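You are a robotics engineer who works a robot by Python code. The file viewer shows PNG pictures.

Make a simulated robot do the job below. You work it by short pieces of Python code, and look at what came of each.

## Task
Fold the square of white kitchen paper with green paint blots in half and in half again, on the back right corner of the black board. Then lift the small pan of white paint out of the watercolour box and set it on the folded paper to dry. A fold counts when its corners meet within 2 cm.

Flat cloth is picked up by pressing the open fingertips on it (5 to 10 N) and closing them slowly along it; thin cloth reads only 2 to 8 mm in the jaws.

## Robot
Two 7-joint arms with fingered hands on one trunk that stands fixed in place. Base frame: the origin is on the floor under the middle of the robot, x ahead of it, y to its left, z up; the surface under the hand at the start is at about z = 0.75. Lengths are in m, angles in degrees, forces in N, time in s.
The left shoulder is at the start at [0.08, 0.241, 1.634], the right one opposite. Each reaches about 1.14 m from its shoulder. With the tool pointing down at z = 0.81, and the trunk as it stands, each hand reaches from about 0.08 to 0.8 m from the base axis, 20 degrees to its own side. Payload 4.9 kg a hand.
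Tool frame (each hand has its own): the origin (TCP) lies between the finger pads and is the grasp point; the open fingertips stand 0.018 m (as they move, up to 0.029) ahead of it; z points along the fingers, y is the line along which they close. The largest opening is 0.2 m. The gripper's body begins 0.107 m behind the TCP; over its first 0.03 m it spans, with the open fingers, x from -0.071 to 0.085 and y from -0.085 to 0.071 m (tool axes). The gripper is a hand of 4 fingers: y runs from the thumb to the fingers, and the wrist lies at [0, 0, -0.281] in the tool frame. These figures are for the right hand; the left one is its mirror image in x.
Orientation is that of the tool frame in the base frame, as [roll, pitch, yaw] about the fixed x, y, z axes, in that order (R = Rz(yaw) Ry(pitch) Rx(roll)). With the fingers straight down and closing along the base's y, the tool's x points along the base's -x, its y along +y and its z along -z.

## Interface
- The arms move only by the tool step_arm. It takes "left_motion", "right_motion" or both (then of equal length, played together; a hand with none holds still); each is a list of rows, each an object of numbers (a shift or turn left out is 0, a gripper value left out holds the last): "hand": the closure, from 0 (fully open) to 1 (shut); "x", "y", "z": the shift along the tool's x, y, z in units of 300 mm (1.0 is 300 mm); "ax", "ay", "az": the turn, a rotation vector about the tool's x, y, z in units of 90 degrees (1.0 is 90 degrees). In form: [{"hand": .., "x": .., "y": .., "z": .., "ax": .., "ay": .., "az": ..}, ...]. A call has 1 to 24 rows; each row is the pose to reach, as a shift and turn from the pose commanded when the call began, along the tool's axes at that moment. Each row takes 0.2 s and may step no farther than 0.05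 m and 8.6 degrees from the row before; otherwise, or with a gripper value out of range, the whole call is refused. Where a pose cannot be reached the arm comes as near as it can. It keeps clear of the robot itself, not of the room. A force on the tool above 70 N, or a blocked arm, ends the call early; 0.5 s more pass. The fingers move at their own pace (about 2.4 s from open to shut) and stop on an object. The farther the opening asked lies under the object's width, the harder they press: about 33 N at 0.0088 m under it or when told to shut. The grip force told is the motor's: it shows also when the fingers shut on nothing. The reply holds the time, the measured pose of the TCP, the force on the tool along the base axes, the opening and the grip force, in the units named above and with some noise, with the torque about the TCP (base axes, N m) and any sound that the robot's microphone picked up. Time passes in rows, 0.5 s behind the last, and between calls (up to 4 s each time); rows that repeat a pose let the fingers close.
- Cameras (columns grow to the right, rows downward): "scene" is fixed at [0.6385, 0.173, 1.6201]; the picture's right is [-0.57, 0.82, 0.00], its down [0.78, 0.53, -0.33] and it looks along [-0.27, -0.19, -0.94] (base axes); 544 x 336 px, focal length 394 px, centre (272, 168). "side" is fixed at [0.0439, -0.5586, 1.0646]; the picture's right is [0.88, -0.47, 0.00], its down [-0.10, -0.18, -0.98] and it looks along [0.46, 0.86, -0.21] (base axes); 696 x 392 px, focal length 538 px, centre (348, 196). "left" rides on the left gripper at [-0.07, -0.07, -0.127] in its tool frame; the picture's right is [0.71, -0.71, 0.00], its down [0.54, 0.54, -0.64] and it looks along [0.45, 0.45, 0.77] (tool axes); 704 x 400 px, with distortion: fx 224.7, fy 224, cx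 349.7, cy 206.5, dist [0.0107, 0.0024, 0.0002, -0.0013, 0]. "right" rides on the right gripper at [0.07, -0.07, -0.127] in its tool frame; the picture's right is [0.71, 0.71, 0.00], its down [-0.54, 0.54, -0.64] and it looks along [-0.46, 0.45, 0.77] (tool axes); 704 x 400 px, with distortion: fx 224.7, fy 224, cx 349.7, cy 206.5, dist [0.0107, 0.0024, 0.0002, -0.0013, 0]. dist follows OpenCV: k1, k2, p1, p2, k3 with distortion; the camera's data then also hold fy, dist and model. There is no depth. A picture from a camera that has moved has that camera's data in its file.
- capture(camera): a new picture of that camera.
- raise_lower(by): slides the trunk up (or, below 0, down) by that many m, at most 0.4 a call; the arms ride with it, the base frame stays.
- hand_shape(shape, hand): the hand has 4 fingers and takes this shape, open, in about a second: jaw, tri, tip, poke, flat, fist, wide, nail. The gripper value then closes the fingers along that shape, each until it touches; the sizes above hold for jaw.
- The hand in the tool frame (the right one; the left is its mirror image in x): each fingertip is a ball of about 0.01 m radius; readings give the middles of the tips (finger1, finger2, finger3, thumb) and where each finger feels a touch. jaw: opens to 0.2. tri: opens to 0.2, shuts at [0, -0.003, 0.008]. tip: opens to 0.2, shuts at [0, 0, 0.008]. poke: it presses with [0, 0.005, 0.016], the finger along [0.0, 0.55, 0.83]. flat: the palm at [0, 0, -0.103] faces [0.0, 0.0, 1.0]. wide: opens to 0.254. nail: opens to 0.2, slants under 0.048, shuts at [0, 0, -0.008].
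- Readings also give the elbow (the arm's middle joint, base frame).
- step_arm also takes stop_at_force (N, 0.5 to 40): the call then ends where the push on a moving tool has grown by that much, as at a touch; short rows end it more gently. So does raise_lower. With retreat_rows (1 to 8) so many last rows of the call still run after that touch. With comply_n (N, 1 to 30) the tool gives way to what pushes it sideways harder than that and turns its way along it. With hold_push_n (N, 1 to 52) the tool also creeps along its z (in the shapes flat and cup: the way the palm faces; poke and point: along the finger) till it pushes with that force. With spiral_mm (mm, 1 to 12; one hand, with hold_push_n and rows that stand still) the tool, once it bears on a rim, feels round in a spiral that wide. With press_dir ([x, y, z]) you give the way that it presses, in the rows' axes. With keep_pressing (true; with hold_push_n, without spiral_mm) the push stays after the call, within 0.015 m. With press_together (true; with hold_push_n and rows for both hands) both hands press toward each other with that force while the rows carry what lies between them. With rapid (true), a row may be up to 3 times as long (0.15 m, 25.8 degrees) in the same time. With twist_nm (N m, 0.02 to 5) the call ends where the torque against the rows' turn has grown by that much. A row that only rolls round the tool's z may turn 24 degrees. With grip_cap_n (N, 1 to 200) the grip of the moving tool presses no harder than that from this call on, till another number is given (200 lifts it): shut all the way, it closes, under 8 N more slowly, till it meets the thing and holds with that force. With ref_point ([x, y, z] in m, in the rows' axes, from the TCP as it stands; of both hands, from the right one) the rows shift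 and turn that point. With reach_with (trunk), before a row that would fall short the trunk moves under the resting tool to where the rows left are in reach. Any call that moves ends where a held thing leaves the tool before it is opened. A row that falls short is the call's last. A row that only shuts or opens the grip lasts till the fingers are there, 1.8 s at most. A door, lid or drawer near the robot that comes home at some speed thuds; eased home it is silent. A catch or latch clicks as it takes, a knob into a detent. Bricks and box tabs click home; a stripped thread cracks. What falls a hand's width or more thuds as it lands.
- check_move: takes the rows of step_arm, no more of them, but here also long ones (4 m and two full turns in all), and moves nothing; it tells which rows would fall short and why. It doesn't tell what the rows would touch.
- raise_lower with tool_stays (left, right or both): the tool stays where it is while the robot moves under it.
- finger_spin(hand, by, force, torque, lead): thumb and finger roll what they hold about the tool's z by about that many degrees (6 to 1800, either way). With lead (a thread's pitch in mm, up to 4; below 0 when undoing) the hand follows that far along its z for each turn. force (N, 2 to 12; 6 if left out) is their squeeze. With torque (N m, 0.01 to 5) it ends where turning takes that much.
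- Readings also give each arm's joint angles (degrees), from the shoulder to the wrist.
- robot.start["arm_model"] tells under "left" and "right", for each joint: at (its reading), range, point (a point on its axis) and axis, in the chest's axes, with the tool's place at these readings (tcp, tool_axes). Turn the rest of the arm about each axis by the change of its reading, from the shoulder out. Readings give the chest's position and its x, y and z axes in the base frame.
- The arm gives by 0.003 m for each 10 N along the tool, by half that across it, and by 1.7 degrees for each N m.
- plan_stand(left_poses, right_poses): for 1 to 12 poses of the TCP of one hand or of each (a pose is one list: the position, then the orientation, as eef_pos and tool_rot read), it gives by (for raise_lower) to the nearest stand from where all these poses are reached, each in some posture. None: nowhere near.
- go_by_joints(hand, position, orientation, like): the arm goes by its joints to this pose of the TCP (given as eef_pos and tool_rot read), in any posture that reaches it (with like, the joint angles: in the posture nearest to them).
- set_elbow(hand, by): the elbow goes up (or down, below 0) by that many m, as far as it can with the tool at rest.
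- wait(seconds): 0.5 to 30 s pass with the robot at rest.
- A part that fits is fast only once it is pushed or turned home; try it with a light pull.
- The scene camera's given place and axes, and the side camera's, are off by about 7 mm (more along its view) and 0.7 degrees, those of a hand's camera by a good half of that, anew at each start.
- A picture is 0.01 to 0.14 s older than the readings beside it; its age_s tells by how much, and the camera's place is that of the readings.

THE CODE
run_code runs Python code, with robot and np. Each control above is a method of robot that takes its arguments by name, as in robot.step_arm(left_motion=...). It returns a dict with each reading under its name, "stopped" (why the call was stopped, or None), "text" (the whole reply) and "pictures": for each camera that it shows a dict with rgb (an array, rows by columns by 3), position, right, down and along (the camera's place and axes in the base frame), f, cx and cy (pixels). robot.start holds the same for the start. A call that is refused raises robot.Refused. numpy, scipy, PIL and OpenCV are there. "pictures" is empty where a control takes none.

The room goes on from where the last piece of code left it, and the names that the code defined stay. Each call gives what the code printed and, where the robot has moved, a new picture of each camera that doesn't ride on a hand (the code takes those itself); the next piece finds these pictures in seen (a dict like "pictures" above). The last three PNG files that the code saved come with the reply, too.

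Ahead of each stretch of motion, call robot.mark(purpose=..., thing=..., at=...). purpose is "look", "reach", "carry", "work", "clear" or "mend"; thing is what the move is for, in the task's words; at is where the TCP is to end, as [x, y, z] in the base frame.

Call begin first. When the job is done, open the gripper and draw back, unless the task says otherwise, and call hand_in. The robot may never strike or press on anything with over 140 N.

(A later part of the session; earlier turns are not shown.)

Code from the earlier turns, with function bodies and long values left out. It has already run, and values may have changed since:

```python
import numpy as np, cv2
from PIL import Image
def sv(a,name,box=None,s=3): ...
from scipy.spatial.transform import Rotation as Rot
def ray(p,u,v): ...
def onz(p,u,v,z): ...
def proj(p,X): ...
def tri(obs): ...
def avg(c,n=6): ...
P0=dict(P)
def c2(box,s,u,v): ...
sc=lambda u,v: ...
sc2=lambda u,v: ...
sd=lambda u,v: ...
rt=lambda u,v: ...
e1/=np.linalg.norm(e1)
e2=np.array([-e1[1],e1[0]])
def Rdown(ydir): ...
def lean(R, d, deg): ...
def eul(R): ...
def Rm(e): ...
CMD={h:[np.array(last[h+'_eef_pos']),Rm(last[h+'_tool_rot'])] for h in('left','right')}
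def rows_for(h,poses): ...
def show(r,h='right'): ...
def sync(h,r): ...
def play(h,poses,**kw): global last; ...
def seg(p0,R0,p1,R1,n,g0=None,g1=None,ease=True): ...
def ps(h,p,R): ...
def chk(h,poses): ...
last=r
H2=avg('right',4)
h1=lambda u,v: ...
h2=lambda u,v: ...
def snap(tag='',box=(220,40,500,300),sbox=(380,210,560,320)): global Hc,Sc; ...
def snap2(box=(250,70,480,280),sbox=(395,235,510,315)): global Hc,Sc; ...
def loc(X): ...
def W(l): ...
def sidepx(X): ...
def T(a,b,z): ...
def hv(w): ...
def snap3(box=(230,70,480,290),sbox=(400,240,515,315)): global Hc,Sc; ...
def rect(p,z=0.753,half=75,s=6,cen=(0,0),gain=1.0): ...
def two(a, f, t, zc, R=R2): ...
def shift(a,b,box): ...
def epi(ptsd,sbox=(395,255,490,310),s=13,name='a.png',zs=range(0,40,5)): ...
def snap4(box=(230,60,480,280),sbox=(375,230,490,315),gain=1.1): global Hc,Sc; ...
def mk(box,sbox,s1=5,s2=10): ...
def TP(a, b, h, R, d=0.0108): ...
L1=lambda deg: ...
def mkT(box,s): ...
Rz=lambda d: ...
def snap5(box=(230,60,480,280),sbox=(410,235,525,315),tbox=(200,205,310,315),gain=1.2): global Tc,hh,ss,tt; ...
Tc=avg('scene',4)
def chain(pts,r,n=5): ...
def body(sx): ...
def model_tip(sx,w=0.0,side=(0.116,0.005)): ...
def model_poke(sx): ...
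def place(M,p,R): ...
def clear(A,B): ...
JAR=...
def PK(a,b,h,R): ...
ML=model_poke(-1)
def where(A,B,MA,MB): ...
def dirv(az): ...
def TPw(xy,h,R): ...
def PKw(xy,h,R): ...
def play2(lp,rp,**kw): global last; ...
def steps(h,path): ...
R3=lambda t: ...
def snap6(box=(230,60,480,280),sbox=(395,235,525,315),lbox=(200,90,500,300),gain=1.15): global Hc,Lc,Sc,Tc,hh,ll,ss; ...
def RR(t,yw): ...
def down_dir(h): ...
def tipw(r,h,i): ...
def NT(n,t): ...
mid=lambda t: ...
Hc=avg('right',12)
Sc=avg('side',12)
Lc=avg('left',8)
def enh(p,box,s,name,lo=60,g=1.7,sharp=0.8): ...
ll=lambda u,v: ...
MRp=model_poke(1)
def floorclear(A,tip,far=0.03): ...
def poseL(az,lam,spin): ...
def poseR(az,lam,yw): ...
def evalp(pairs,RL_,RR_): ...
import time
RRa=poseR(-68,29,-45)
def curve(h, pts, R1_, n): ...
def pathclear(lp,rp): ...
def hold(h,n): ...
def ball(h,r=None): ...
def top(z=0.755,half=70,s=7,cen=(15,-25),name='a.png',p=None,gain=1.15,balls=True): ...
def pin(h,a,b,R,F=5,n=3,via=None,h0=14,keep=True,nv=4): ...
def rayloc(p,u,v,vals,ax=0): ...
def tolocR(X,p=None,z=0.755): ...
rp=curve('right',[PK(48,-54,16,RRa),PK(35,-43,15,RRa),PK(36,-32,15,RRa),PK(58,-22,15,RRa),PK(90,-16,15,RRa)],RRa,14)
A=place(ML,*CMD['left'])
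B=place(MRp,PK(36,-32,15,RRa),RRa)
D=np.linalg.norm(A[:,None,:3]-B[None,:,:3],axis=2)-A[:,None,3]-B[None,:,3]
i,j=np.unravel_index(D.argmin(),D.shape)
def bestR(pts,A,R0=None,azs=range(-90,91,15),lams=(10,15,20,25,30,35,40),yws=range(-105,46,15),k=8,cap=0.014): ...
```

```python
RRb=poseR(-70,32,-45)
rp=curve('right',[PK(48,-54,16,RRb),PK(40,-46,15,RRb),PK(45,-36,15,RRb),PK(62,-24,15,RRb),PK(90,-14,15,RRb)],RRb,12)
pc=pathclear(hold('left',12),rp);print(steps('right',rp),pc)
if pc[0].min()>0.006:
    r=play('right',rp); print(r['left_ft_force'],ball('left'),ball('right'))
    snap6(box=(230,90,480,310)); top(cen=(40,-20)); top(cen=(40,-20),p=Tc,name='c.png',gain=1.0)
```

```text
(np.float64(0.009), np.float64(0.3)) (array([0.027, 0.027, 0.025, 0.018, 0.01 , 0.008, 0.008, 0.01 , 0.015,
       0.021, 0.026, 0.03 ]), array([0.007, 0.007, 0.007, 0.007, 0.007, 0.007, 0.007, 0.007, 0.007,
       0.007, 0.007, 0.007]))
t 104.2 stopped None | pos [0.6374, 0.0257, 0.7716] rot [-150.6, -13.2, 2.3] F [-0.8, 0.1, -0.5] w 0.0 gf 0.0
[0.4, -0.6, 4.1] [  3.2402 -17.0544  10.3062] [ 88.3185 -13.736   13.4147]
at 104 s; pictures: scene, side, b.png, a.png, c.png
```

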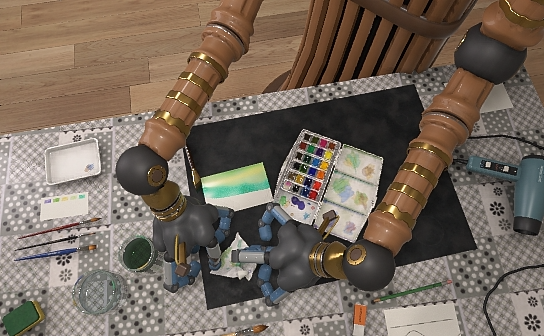

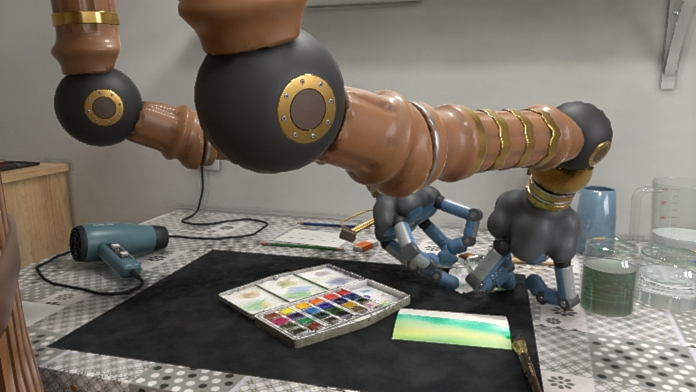

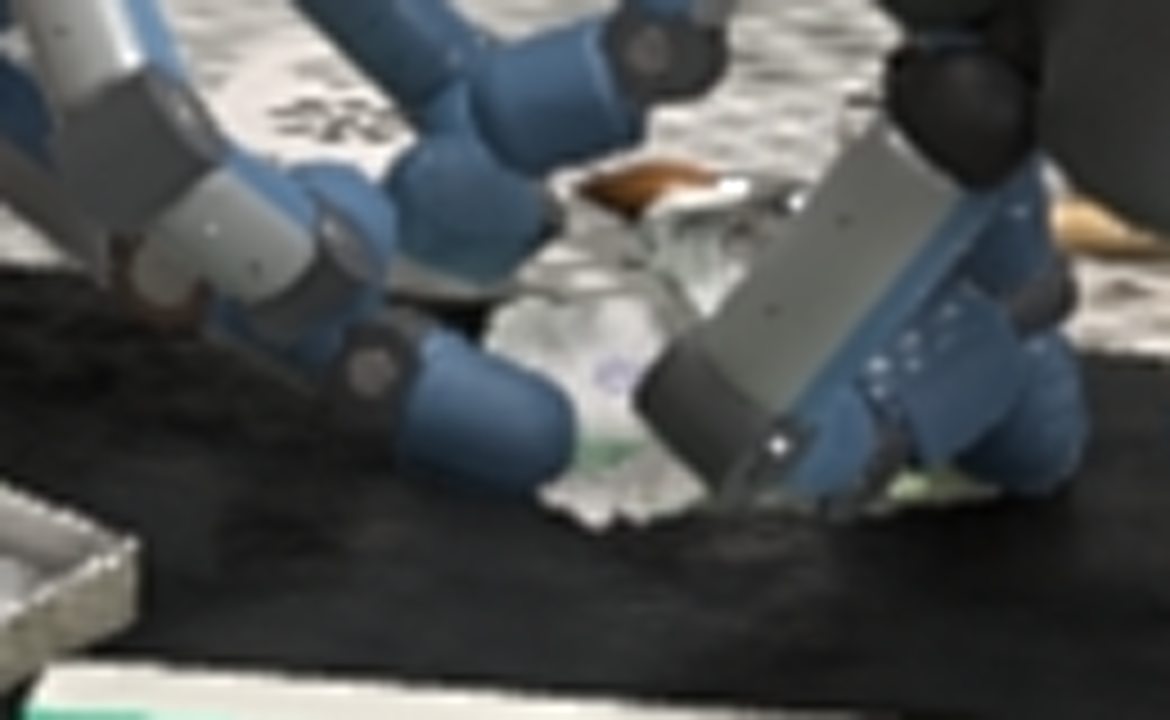

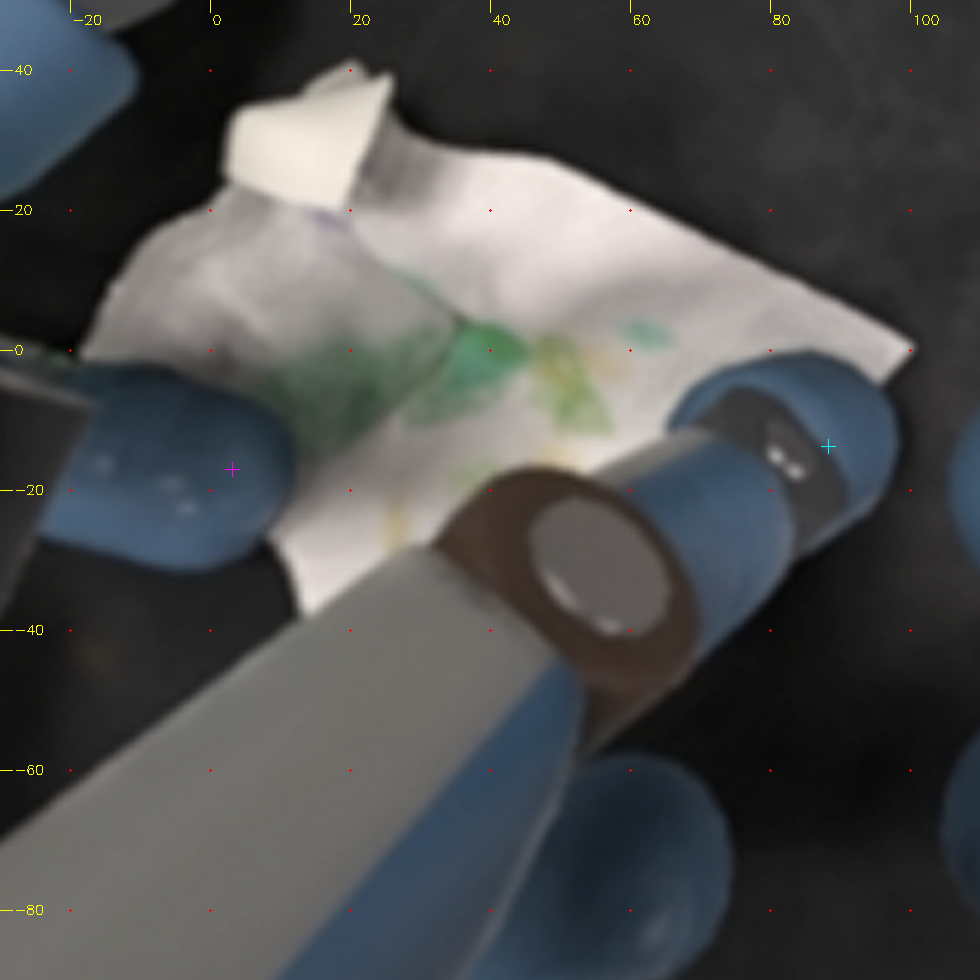

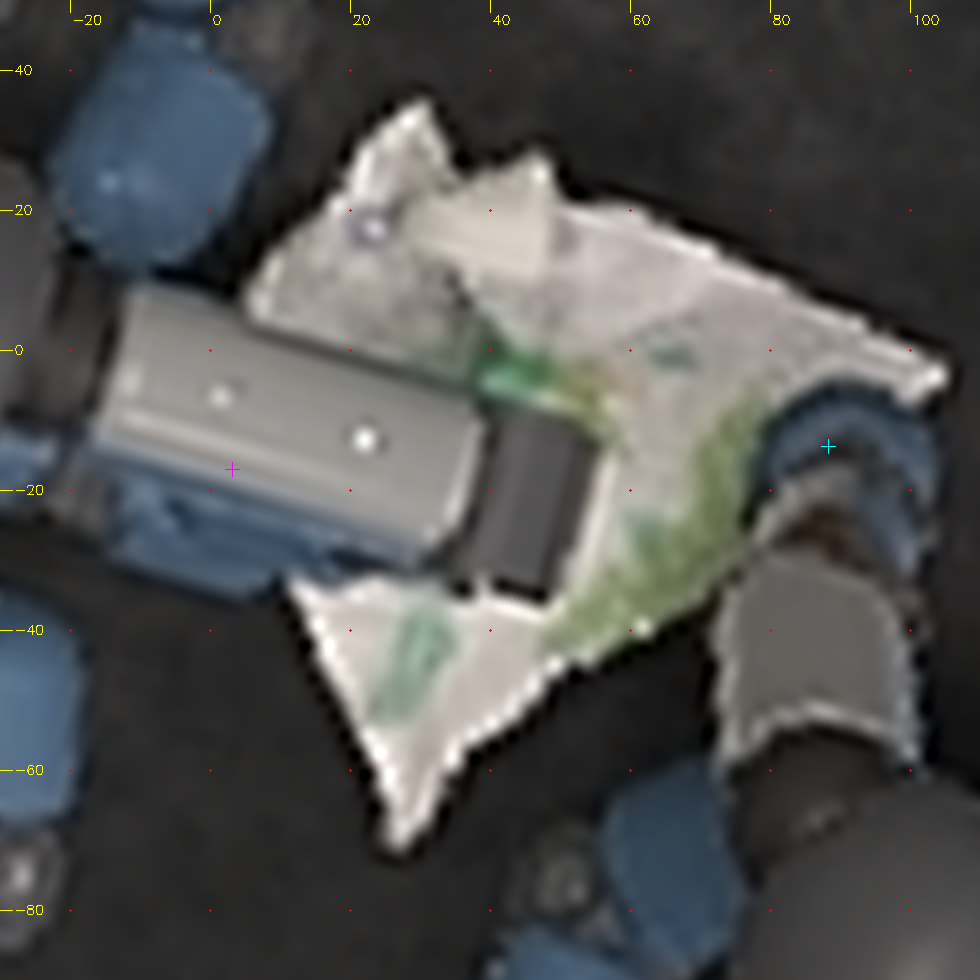

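```python
def bestLR(pairs,Ls,Rs,k=10,cap=0.014,wa=4e-5):
    res=[]
    AL={}
    for l in Ls:
        R=poseL(*l);As=[place(ML,PK(*p[0],R),R) for p in pairs]
        e=min(floorclear(A,W(p[0])) for A,p in zip(As,pairs))
        if e>-0.001: AL[l]=(As,e,np.degrees(Rot.from_matrix(R@CMD['left'][1].T).magnitude()))
    for r_ in Rs:
        R=poseR(*r_);Bs=[place(MRp,PK(*p[1],R),R) for p in pairs]
        e=min(min(floorclear(B,W(p[1])),clear(B,JAR)-0.005) for B,p in zip(Bs,pairs))
        if e<-0.001: continue
        ang=np.degrees(Rot.from_matrix(R@CMD['right'][1].T).magnitude());fd=R@np.array([0,.55,.83])
        for l,(As,el,al) in AL.items():
            h_=min(clear(A,B) for A,B in zip(As,Bs))
            res.append((round(min(h_,min(e,el)+0.008,cap)-(ang+al)*wa,4),round(h_,3),round(el,3),round(e,3),l,r_,int(al),int(ang),int(np.degrees(np.arcsin(fd[:2]@e1))),int(np.degrees(np.arcsin(fd[:2]@e2)))))
    res.sort(reverse=True)
    for q in res[:k]: print(*q)
    return res
import itertools as it
pin0=(3,-17,10.5)
t0=time.time()
res=bestLR([(pin0,(48,-2,13)),(pin0,(42,22,16)),(pin0,(36,48,20)),(pin0,(32,72,24))],
   list(it.product((150,170,190,210),(38,44),(-30,-15,0,18,35))),list(it.product((-70,-45,-20,5,30,55),(15,24,32),(-75,-60,-45,-30,-15,0,20,40))))
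print(time.time()-t0)
```

```text
0.0111 0.018 0.007 0.007 (170, 44, 0) (30, 32, 0) 14 59 6 -14
0.0111 0.016 0.01 0.007 (170, 38, 0) (30, 32, 0) 14 59 6 -14
0.011 0.014 0.007 0.01 (170, 44, -15) (30, 32, -15) 23 51 5 -23
0.0107 0.015 0.007 0.007 (170, 44, -15) (30, 32, 0) 23 59 6 -14
0.0106 0.016 0.007 0.016 (190, 44, -15) (30, 24, 0) 27 56 12 -10
0.0106 0.015 0.011 0.007 (190, 38, -15) (30, 32, 0) 26 59 6 -14
0.0105 0.022 0.007 0.007 (190, 44, -15) (30, 32, 0) 27 59 6 -14
0.0105 0.015 0.007 0.007 (190, 44, 0) (30, 32, 0) 29 59 6 -14
0.0105 0.013 0.007 0.005 (170, 44, -15) (5, 32, -15) 23 42 0 -10
0.0104 0.013 0.007 0.005 (170, 44, -15) (-20, 32, 0) 23 45 3 10
5.07679295539856
at 104 s; pictures: none, as the robot has not moved
```

```python
RLb=poseL(175,42,-8); RRc=poseR(5,32,0)
bl=loc(CMD['left'][0]+CMD['left'][1]@np.array([0,.0016,.0074]));print(bl)
lp=curve('left',[PK(*bl,RLb)],RLb,8); rp=curve('right',[PK(72,-12,25,RRc),PK(54,-8,22,RRc),PK(48,-5,14.5,RRc)],RRc,8)
# keep the ball on its way while the hand turns
def bcurve(h,pts,R1_,n,nrot=None):
    from scipy.interpolate import PchipInterpolator as PI
    p0,R0=CMD[h];o=np.array([0,.0016,.0074]);P=np.array([p0+R0@o]+[W(q) for q in pts]);s=np.r_[0,np.cumsum(np.linalg.norm(np.diff(P,axis=0),axis=1)+1e-6)];s/=s[-1]
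    f=PI(s,P) if len(P)>2 else (lambda t:P[0]+(P[1]-P[0])*t)
    rv=Rot.from_matrix(R1_@R0.T).as_rotvec();out=[];ez=lambda t:0.5*t+0.5*(3*t*t-2*t**3)
    for i in range(1,n+1):
        R=Rot.from_rotvec(rv*ez(min(1,i/(nrot or n)))).as_matrix()@R0
        out.append((f(ez(i/n))-R@o,R,None))
    return out
lp=bcurve('left',[bl],RLb,8); rp=bcurve('right',[(72,-12,25),(54,-8,22),(48,-5,14.5)],RRc,8)
print(steps('left',lp),steps('right',rp),pathclear(lp,rp)); chk('right',rp); chk('left',lp)
print(evalp([(tuple(bl),q) for q in [(48,-5,13),(44,10,13),(42,22,13),(38,38,15),(36,52,19),(32,74,24)]],RLb,RRc))
```

```text
[  3.013  -18.5478  10.1393]
(np.float64(0.0), np.float64(2.9)) (np.float64(0.008), np.float64(8.0)) (array([0.028, 0.024, 0.02 , 0.016, 0.012, 0.012, 0.013, 0.015]), array([ 0.007,  0.002, -0.001, -0.004,  0.004,  0.008,  0.008,  0.005]))
every row is in reach
right fingertips at the last pose, as now bent (base frame): [[0.652, 0.075, 0.801], [0.653, 0.03, 0.785], [0.61, 0.022, 0.805], [0.611, 0.062, 0.764]]
every row is in reach
left fingertips at the last pose, as now bent (base frame): [[0.521, 0.081, 0.792], [0.562, 0.082, 0.818], [0.573, 0.124, 0.799], [0.569, 0.081, 0.76]]
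(array([0.015, 0.024, 0.027, 0.023, 0.023, 0.027]), array([0.003, 0.003, 0.003, 0.005, 0.008, 0.008]))
at 104 s; pictures: scene, side
```

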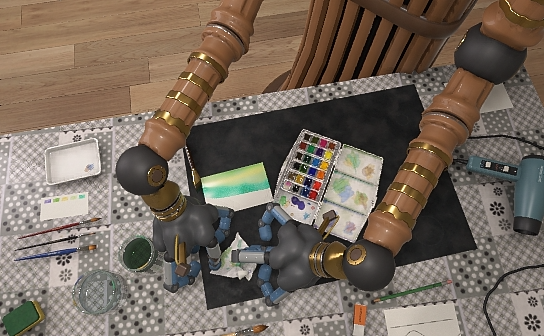

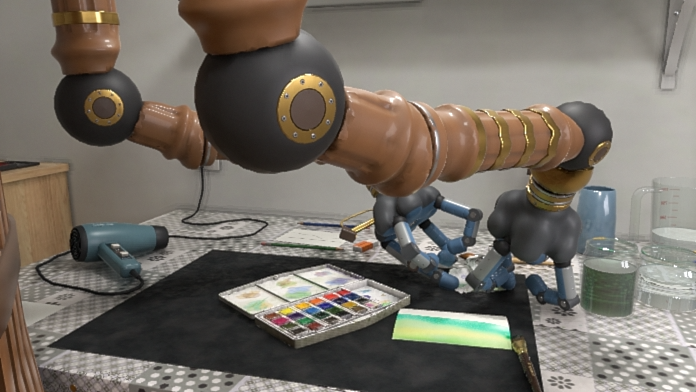

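```python
def btime(h,keys,R1_,n,r0=0,r1=None):
    # keys: list of (row,(a,b,h)) for the ball; turn between rows r0..r1
    from scipy.interpolate import PchipInterpolator as PI
    p0,R0=CMD[h];o=np.array([0,.0016,.0074]);r1=r1 or n
    f=PI([0]+[k[0] for k in keys],np.array([p0+R0@o]+[W(k[1]) for k in keys]))
    rv=Rot.from_matrix(R1_@R0.T).as_rotvec();out=[];ez=lambda t:0.7*t+0.3*(3*t*t-2*t**3)
    for i in range(1,n+1):
        R=Rot.from_rotvec(rv*ez(np.clip((i-r0)/(r1-r0),0,1))).as_matrix()@R0
        out.append((f(min(i,keys[-1][0]))-R@o,R,None))
    return out
RRc=poseR(8,31,0)
for key in [[(3,(62,-8,25)),(6,(52,-5,24)),(9,(48,-5,14.5))],[(2,(64,-6,25)),(6,(54,-2,24)),(9,(48,-5,14.5))]]:
    lp=btime('left',[(9,bl)],RLb,9,0,5); rp=btime('right',key,RRc,9,1,9)
    print(steps('left',lp),steps('right',rp),pathclear(lp,rp))
print(JAR[:3], loc(JAR[0,:3]),loc(JAR[-1,:3]))
```

```text
(np.float64(0.0), np.float64(4.3)) (np.float64(0.013), np.float64(7.5)) (array([0.018, 0.009, 0.005, 0.007, 0.012, 0.013, 0.014, 0.014, 0.015]), array([0.007, 0.007, 0.008, 0.008, 0.008, 0.008, 0.008, 0.008, 0.006]))
(np.float64(0.0), np.float64(4.3)) (np.float64(0.018), np.float64(7.5)) (array([0.012, 0.003, 0.003, 0.009, 0.015, 0.017, 0.017, 0.016, 0.015]), array([0.007, 0.007, 0.008, 0.008, 0.008, 0.008, 0.008, 0.008, 0.006]))
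[[ 0.7365 -0.0924  0.78    0.012 ]
 [ 0.7365 -0.0924  0.81    0.012 ]
 [ 0.7365 -0.0924  0.84    0.012 ]] [240.8427 -46.2424  28.    ] [240.9031 -46.3164  88.    ]
at 104 s; pictures: none, as the robot has not moved
```

```python
best=[]
for a3 in (62,66,70,74):
  for b3 in (-20,-14,-8):
    for r0 in (0,0.5,1):
      for h3 in (22,28):
        lp=btime('left',[(9,bl)],RLb,9,0,4); rp=btime('right',[(3,(a3,b3,h3)),(6,(54,-6,24)),(9,(48,-5,14.5))],RRc,9,r0,8.5)
        pc=pathclear(lp,rp); best.append((min(pc[0].min(),pc[1][:7].min()+0.003),a3,b3,r0,h3))
best.sort(reverse=True);print(best[:3]); _,a3,b3,r0,h3=best[0]
lp=btime('left',[(9,bl)],RLb,9,0,4); rp=btime('right',[(3,(a3,b3,h3)),(6,(54,-6,24)),(9,(48,-5,14.5))],RRc,9,r0,8.5)
print(steps('left',lp),steps('right',rp),pathclear(lp,rp))
robot.mark(purpose='mend',thing='kitchen paper: uncurl the back corner',at=[float(x) for x in PK(32,72,24,RRc)])
if best[0][0]>0.008:
    r=play2(lp,rp); print(ball('left'),ball('right'))
    snap6(box=(230,90,480,310)); top(cen=(35,0)); top(cen=(35,0),p=Tc,name='c.png',gain=1.0)
```

```text
[(np.float64(0.01), 66, -8, 1, 28), (np.float64(0.01), 66, -8, 1, 22), (np.float64(0.01), 66, -14, 1, 28)]
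(np.float64(0.001), np.float64(5.2)) (np.float64(0.012), np.float64(8.0)) (array([0.019, 0.012, 0.011, 0.014, 0.014, 0.015, 0.015, 0.015, 0.015]), array([0.007, 0.007, 0.008, 0.008, 0.007, 0.008, 0.008, 0.008, 0.006]))
t 106.5 stopped None | pos [0.5651, 0.084, 0.7681] rot [138.3, -5.3, 39.7] F [1.1, -1.5, 3.0] w 0.0002 gf 0.0
t 106.5 stopped None | pos [0.6137, 0.0602, 0.77] rot [-149.2, 4.3, 51.8] F [0.2, -0.4, 0.6] w 0.0 gf 0.1
[  1.9974 -18.7567   9.5169] [45.3562 -6.1719 11.6316]
at 107 s; pictures: scene, side, b.png, a.png, c.png
```

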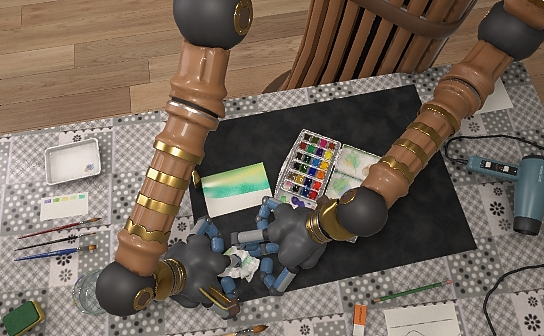

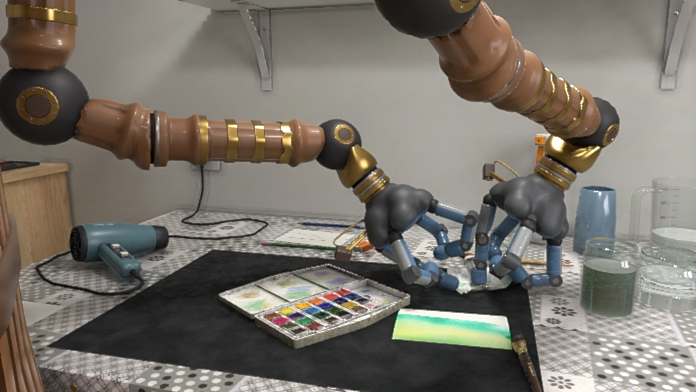

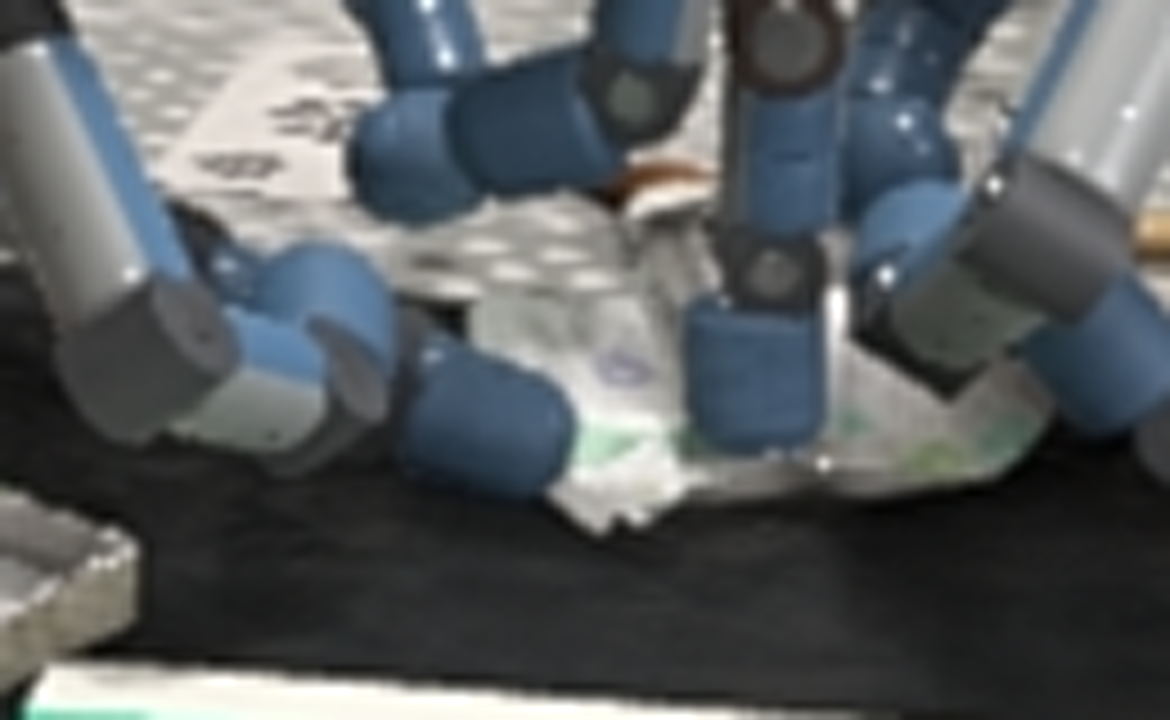

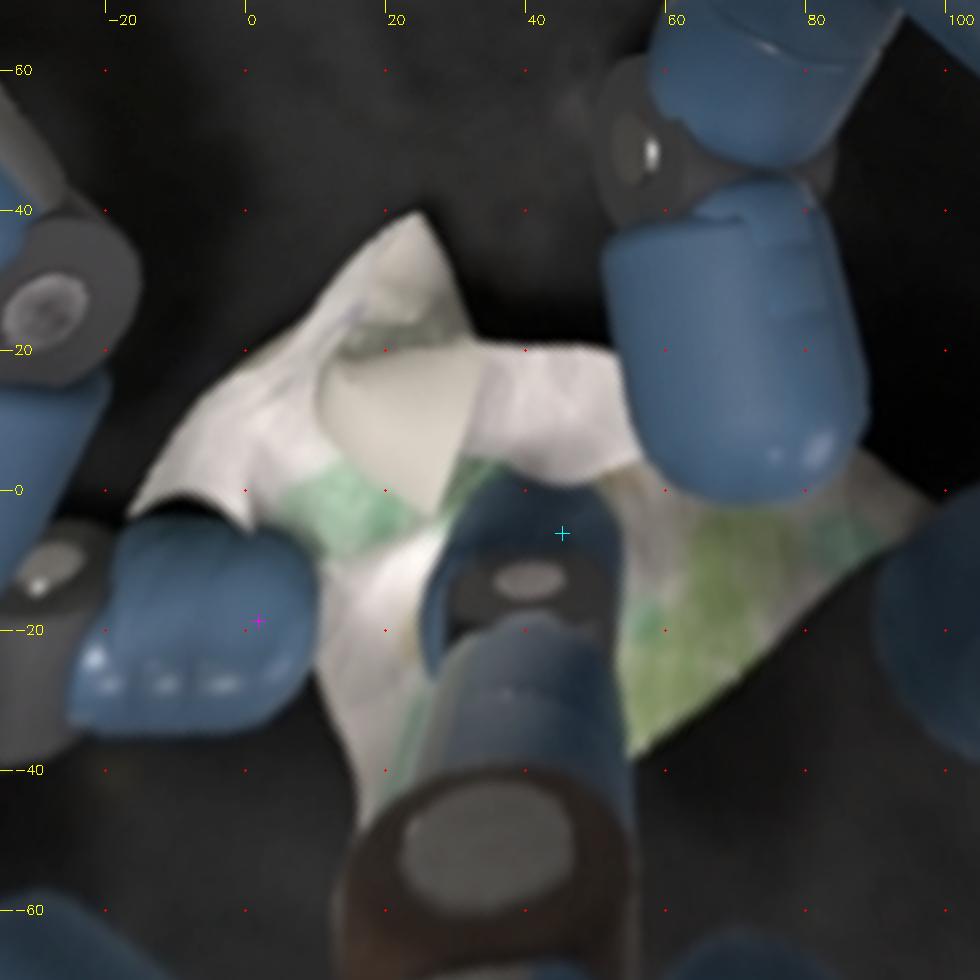

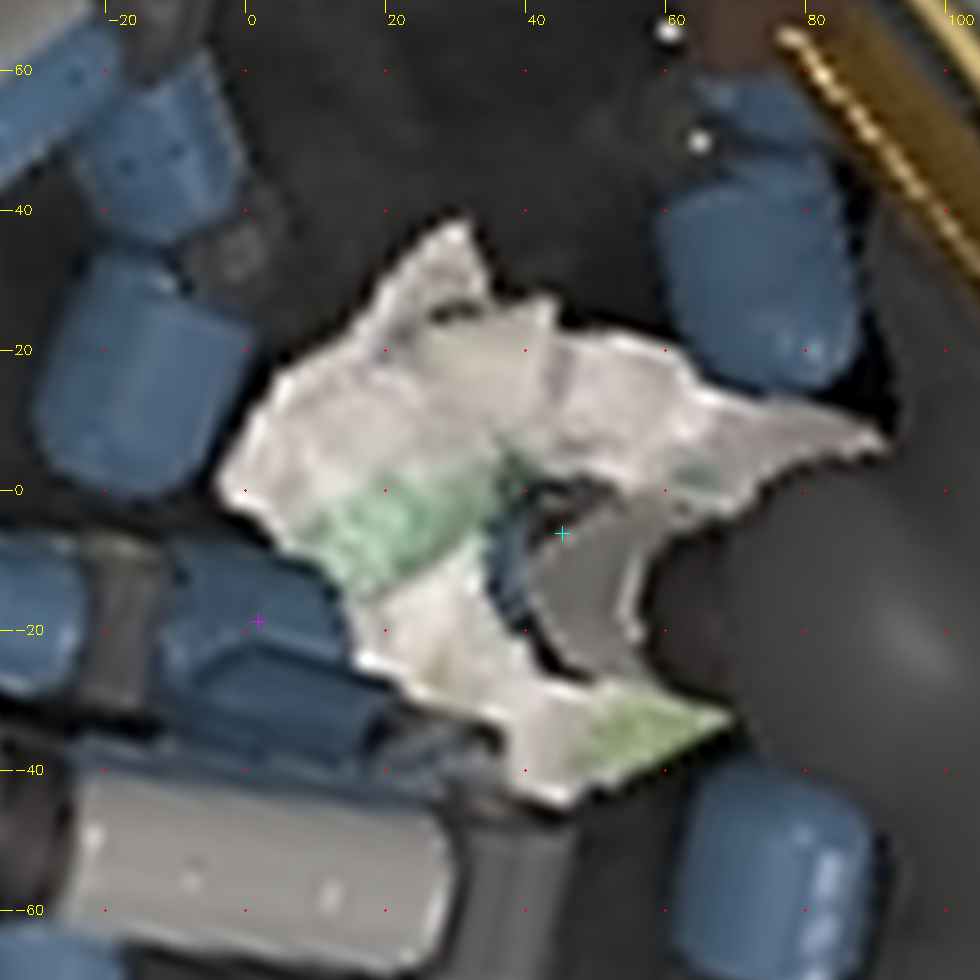

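```python
rp=bcurve('right',[(46,10,14.5),(42,32,14.5),(38,52,18),(35,74,25)],RRc,11)
print(steps('right',rp),pathclear(hold('left',11),rp))
r=play('right',rp); print(r['left_ft_force'],ball('left'),ball('right'))
snap6(box=(230,90,480,310)); top(cen=(35,10),half=80,s=6); top(cen=(35,10),half=80,s=6,p=Tc,name='c.png',gain=1.0)
```

```text
(np.float64(0.009), np.float64(0.0)) (array([0.018, 0.023, 0.028, 0.027, 0.026, 0.025, 0.024, 0.025, 0.026,
       0.028, 0.03 ]), array([0.006, 0.006, 0.006, 0.006, 0.006, 0.007, 0.008, 0.008, 0.008,
       0.008, 0.008]))
t 108.2 stopped None | pos [0.6309, 0.0882, 0.7698] rot [-149.2, 4.1, 51.8] F [-0.8, 0.5, 0.0] w 0.0 gf 0.1
[-0.1, 1.2, 2.7] [  1.9958 -18.7583   9.3157] [40.9165 26.41   11.4314]
at 108 s; pictures: scene, side, b.png, a.png, c.png
```

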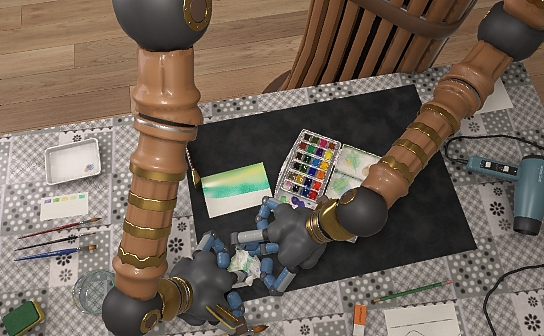

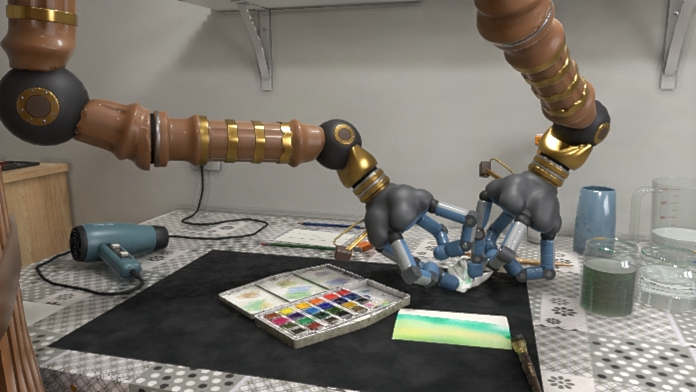

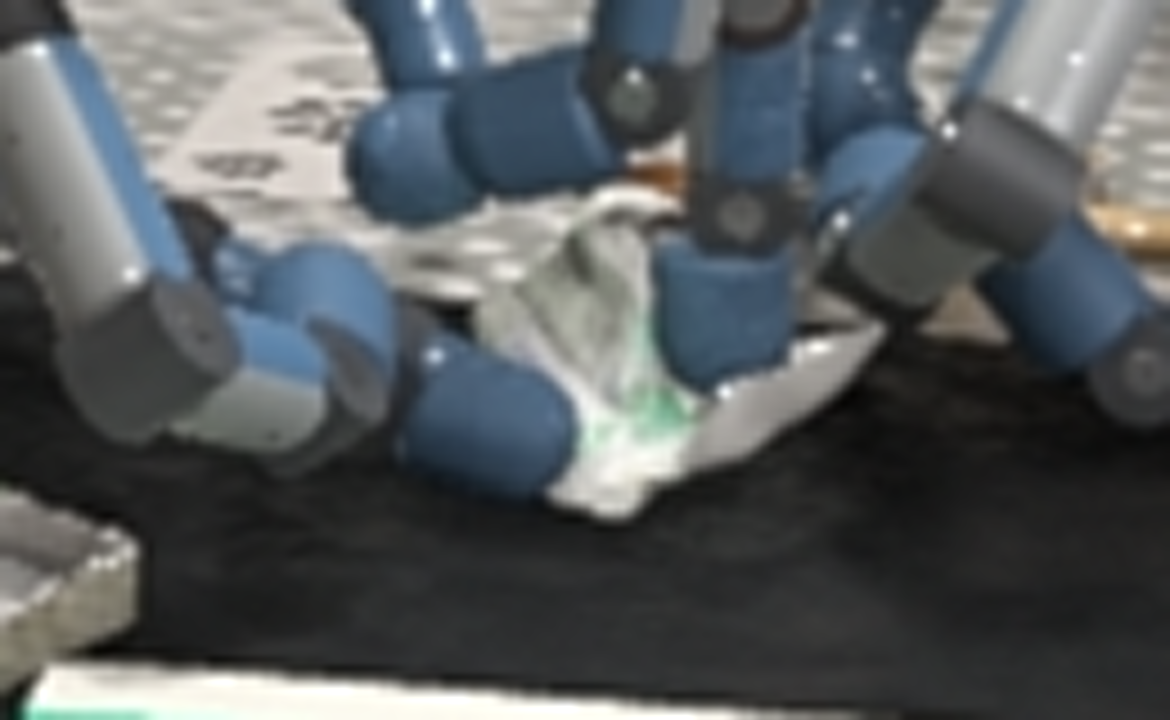

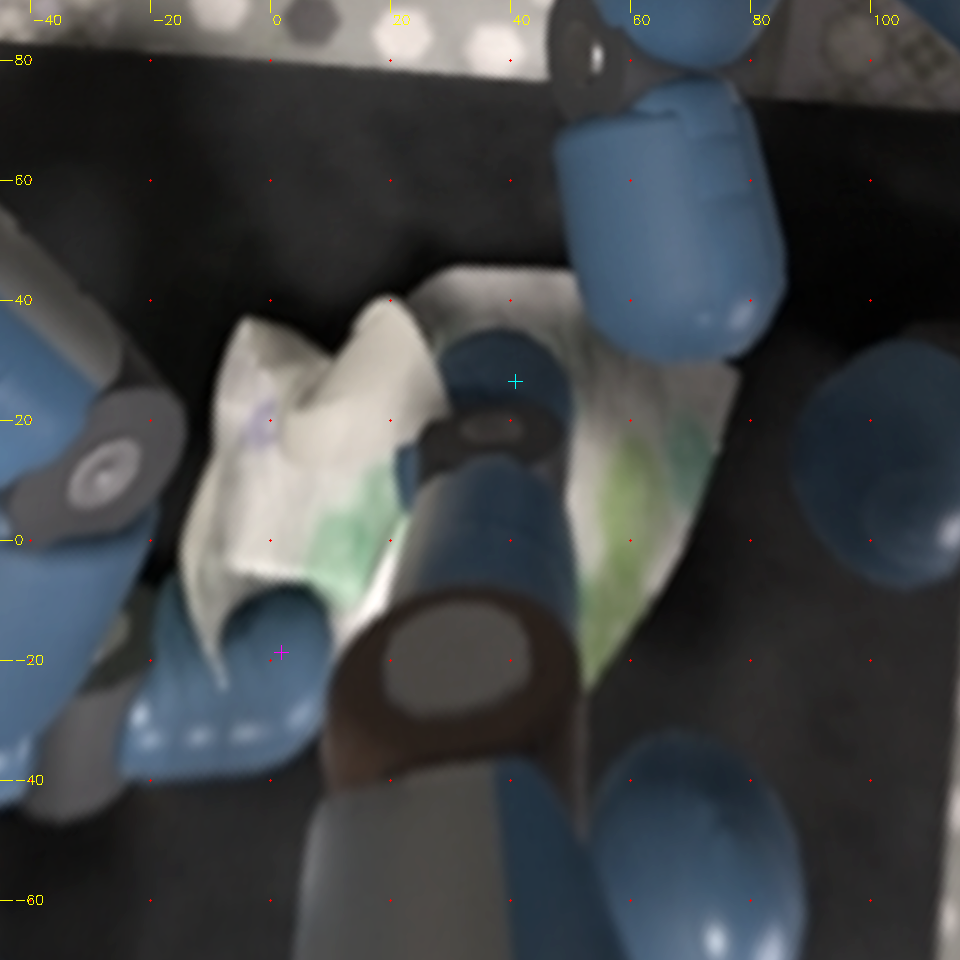

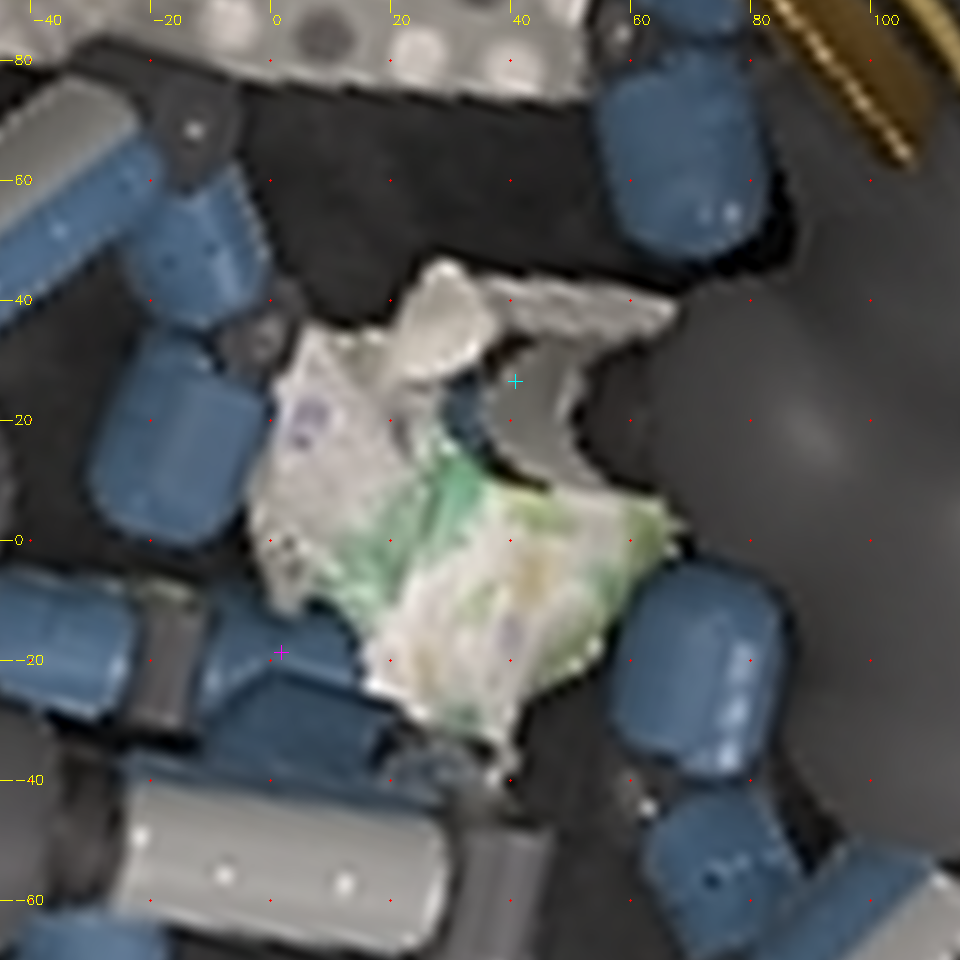

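```python
print(last['text'])
```

```text
t: 108.2
left_eef_pos: [0.5651, 0.084, 0.7679]
left_tool_rot: [138.3, -5.2, 39.8]
left_ft_force: [-0.1, 1.2, 2.7]
left_torque: [0.01, -0.03, 0.01]
left_grip_width: 0.0002
left_finger_force: 0.0
left_shape: poke
left_fingertips: [[-0.0329, 0.0003, -0.0385], [-0.0002, 0.0331, -0.0389], [0.0338, 0.0001, -0.0392], [0.0001, -0.0003, 0.0086]]
left_joint angles: [-15.0, -13.0, 8.2, 98.9, 31.8, -54.3, -56.2]
left_elbow: [0.0218, 0.2627, 1.0495]
right_eef_pos: [0.6309, 0.0882, 0.7698]
right_tool_rot: [-149.2, 4.1, 51.8]
right_ft_force: [-0.8, 0.5, 0.0]
right_torque: [-0.01, 0.02, 0.0]
right_grip_width: 0.0
right_finger_force: 0.1
right_shape: poke
right_fingertips: [[0.0346, -0.0006, -0.0383], [0.0008, 0.0341, -0.0381], [-0.0344, 0.0004, -0.0386], [0.0004, 0.0, 0.0074]]
right_joint angles: [-22.2, 53.0, 22.2, 7.3, 3.2, -81.3, 50.2]
right_elbow: [0.4393, -0.1118, 1.257]
right hand out of reach, approached as far as the arm can: row 5 (row 5: the arm is stretched; short by 0.005 m and 0.0 degrees)
right joints allow a turn about the tool's z of: [120.0, -220.0]
trunk travel left (down, up): [-0.512, 0.328]
chest position: [0.0058, 0.0014, 1.4931]
chest axes: [[1.0, 0.0, -0.0035], [0.0, 1.0, -0.0009], [0.0035, 0.0009, 1.0]]
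at 108 s; pictures: none, as the robot has not moved
```

```python
Image.fromarray(rect(H2,0.753,75,6,(0,0),1.1)).save('a.png')
Image.fromarray(rect(P0['scene'],0.753,75,6,(0,0),1.0)).save('b.png')
sv(np.clip(Lc['rgb']*1.2,0,255).astype(np.uint8),'c.png',(270,120,430,280),6)
```

```text
at 108 s; pictures: a.png, b.png, c.png
```

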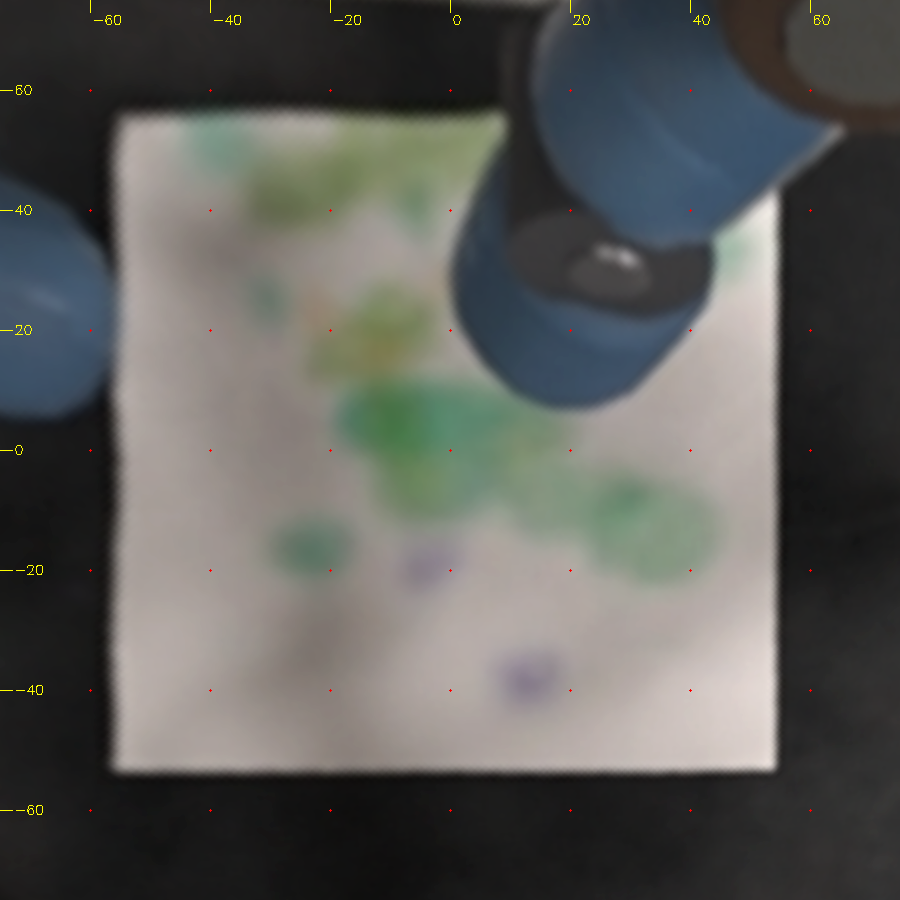

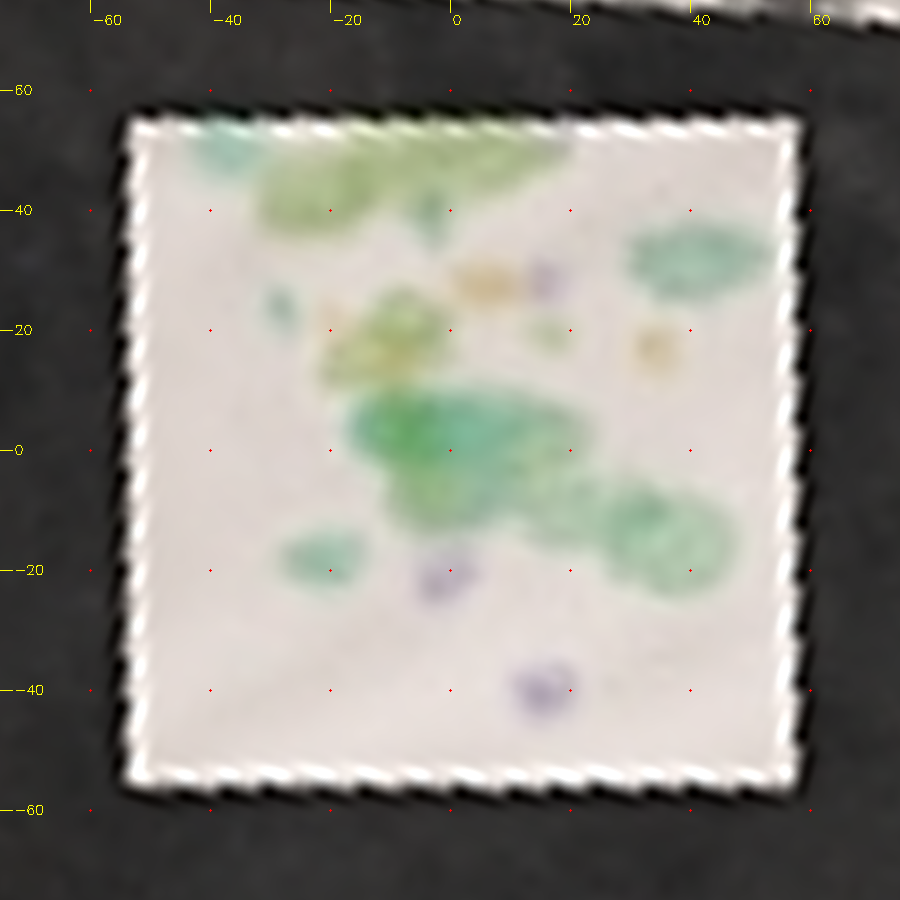

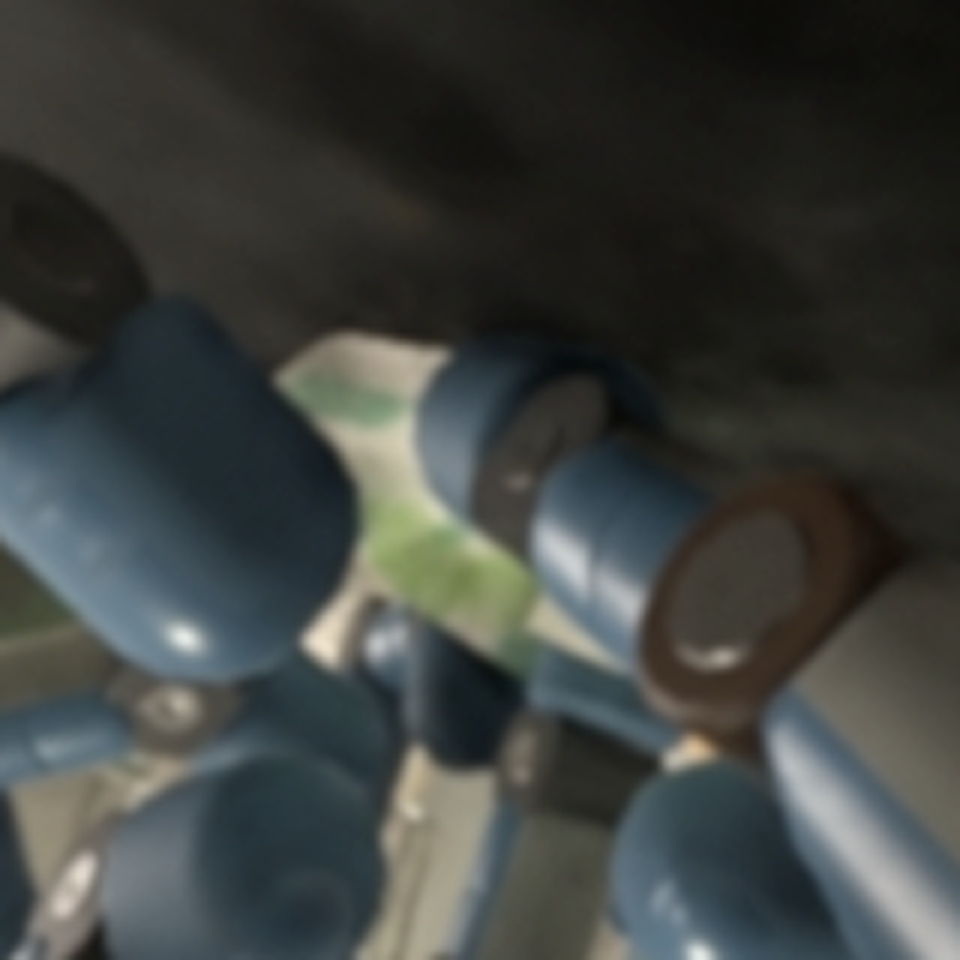

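```python
sync('right',last)
def cb(h): return loc(CMD[h][0]+CMD[h][1]@np.array([0,.0016,.0074]))
print(cb('left'),cb('right'))
def rotplan(RL1,RR1,rr0,rr1,rl0=0,rl1=16,hl=9.6,hr=10.4):
    Lk=[(4,(-8,-2)),(8,(-8,20)),(12,(6,36)),(16,(26,42))];ph=[16,-20,-56,-90];dd=[64,68,74,80]
    lk=[(k,(p[0],p[1],hl)) for k,p in Lk]
    rk=[(k,(p[0]+d*np.cos(np.radians(f)),p[1]+d*np.sin(np.radians(f)),hr)) for (k,p),f,d in zip(Lk,ph,dd)]
    return btime('left',lk,RL1,16,rl0,rl1),btime('right',rk,RR1,16,rr0,rr1)
out=[]
for l in [(175,42,-8),(160,40,0),(150,40,0),(150,42,15),(135,40,0),(135,40,15)]:
  for r_ in [(-70,30,-45),(-50,28,-45),(-30,28,-30),(-20,30,-15),(8,31,0),(-45,30,-15)]:
    for rr in [(0,8),(0,16),(6,16)]:
        lp,rp=rotplan(poseL(*l),poseR(*r_),*rr); pc=pathclear(lp,rp)
        out.append((round(pc[0].min(),3),round(pc[1].min(),3),l,r_,rr))
out.sort(key=lambda q:-min(q[0],q[1]+0.012))
for q in out[:25]: print(*q)
```

```text
[  3.013  -18.5478  10.1393] [42.2996 25.9796 10.6428]
0.018 0.003 (175, 42, -8) (-70, 30, -45) (0, 16)
0.019 0.003 (175, 42, -8) (-50, 28, -45) (0, 8)
0.019 0.003 (175, 42, -8) (-50, 28, -45) (0, 16)
0.019 0.003 (175, 42, -8) (-30, 28, -30) (0, 8)
0.019 0.003 (175, 42, -8) (-30, 28, -30) (0, 16)
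0.018 0.003 (160, 40, 0) (-70, 30, -45) (0, 16)
0.019 0.003 (160, 40, 0) (-50, 28, -45) (0, 8)
0.02 0.003 (160, 40, 0) (-50, 28, -45) (0, 16)
0.019 0.003 (160, 40, 0) (-30, 28, -30) (0, 8)
0.02 0.003 (160, 40, 0) (-30, 28, -30) (0, 16)
0.018 0.003 (150, 40, 0) (-70, 30, -45) (0, 16)
0.019 0.003 (150, 40, 0) (-50, 28, -45) (0, 8)
0.02 0.003 (150, 40, 0) (-50, 28, -45) (0, 16)
0.02 0.003 (150, 40, 0) (-30, 28, -30) (0, 8)
0.02 0.003 (150, 40, 0) (-30, 28, -30) (0, 16)
0.019 0.003 (150, 42, 15) (-70, 30, -45) (0, 16)
0.019 0.003 (150, 42, 15) (-50, 28, -45) (0, 8)
0.021 0.003 (150, 42, 15) (-50, 28, -45) (0, 16)
0.02 0.003 (150, 42, 15) (-30, 28, -30) (0, 8)
0.021 0.003 (150, 42, 15) (-30, 28, -30) (0, 16)
0.016 0.003 (150, 42, 15) (-45, 30, -15) (0, 8)
0.016 0.003 (150, 42, 15) (-45, 30, -15) (0, 16)
0.019 0.003 (135, 40, 0) (-70, 30, -45) (0, 16)
0.019 0.003 (135, 40, 0) (-50, 28, -45) (0, 8)
0.02 0.003 (135, 40, 0) (-50, 28, -45) (0, 16)
at 108 s; pictures: none, as the robot has not moved
```

```python
RLc=poseL(152,41,6); RRd=poseR(-45,25,-40)
LP,RP=rotplan(RLc,RRd,0,9,hl=9.6,hr=10.2); print(pathclear(LP,RP),steps('left',LP),steps('right',RP)); chk('right',RP); chk('left',LP)
robot.mark(purpose='mend',thing='kitchen paper: turn it so that the crumpled half can be smoothed',at=[float(x) for x in RP[-1][0]])
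r=play2(LP[:8],RP[:8]); print(ball('left'),ball('right'),'out of reach' in r['text'])
def look(cen=(25,0),half=85,s=6,c='scene'):
    snap6(box=(230,90,480,310),sbox=(385,225,555,315)); sv(Sc,'b.png',(385,225,555,315),7)
    top(cen=cen,half=half,s=s)
    if c=='scene': top(cen=cen,half=half,s=s,p=Tc,name='c.png',gain=1.0)
look()
```

```text
(array([0.03 , 0.032, 0.029, 0.027, 0.024, 0.02 , 0.018, 0.016, 0.017,
       0.021, 0.026, 0.031, 0.036, 0.039, 0.035, 0.031]), array([0.003, 0.004, 0.005, 0.006, 0.007, 0.007, 0.007, 0.008, 0.008,
       0.008, 0.008, 0.008, 0.008, 0.008, 0.008, 0.008])) (np.float64(0.006), np.float64(1.1)) (np.float64(0.007), np.float64(5.4))
every row is in reach
right fingertips at the last pose, as now bent (base frame): [[0.609, 0.037, 0.807], [0.582, 0.001, 0.791], [0.542, 0.025, 0.805], [0.574, 0.051, 0.764]]
every row is in reach
left fingertips at the last pose, as now bent (base frame): [[0.584, 0.126, 0.798], [0.627, 0.119, 0.818], [0.644, 0.157, 0.793], [0.626, 0.113, 0.76]]
t 110.4 stopped None | pos [0.5829, 0.1207, 0.7666] rot [138.9, -0.5, 33.7] F [0.0, -1.4, 3.5] w 0.0002 gf 0.0
t 110.4 stopped None | pos [0.6203, 0.0538, 0.7716] rot [-154.8, -1.6, 13.6] F [0.1, 0.9, -0.2] w 0.0 gf 0.2
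[-7.7859 19.8284  7.9233] [56.1443 -4.4203 12.9181] False
at 110 s; pictures: scene, side, b.png, a.png, c.png
```

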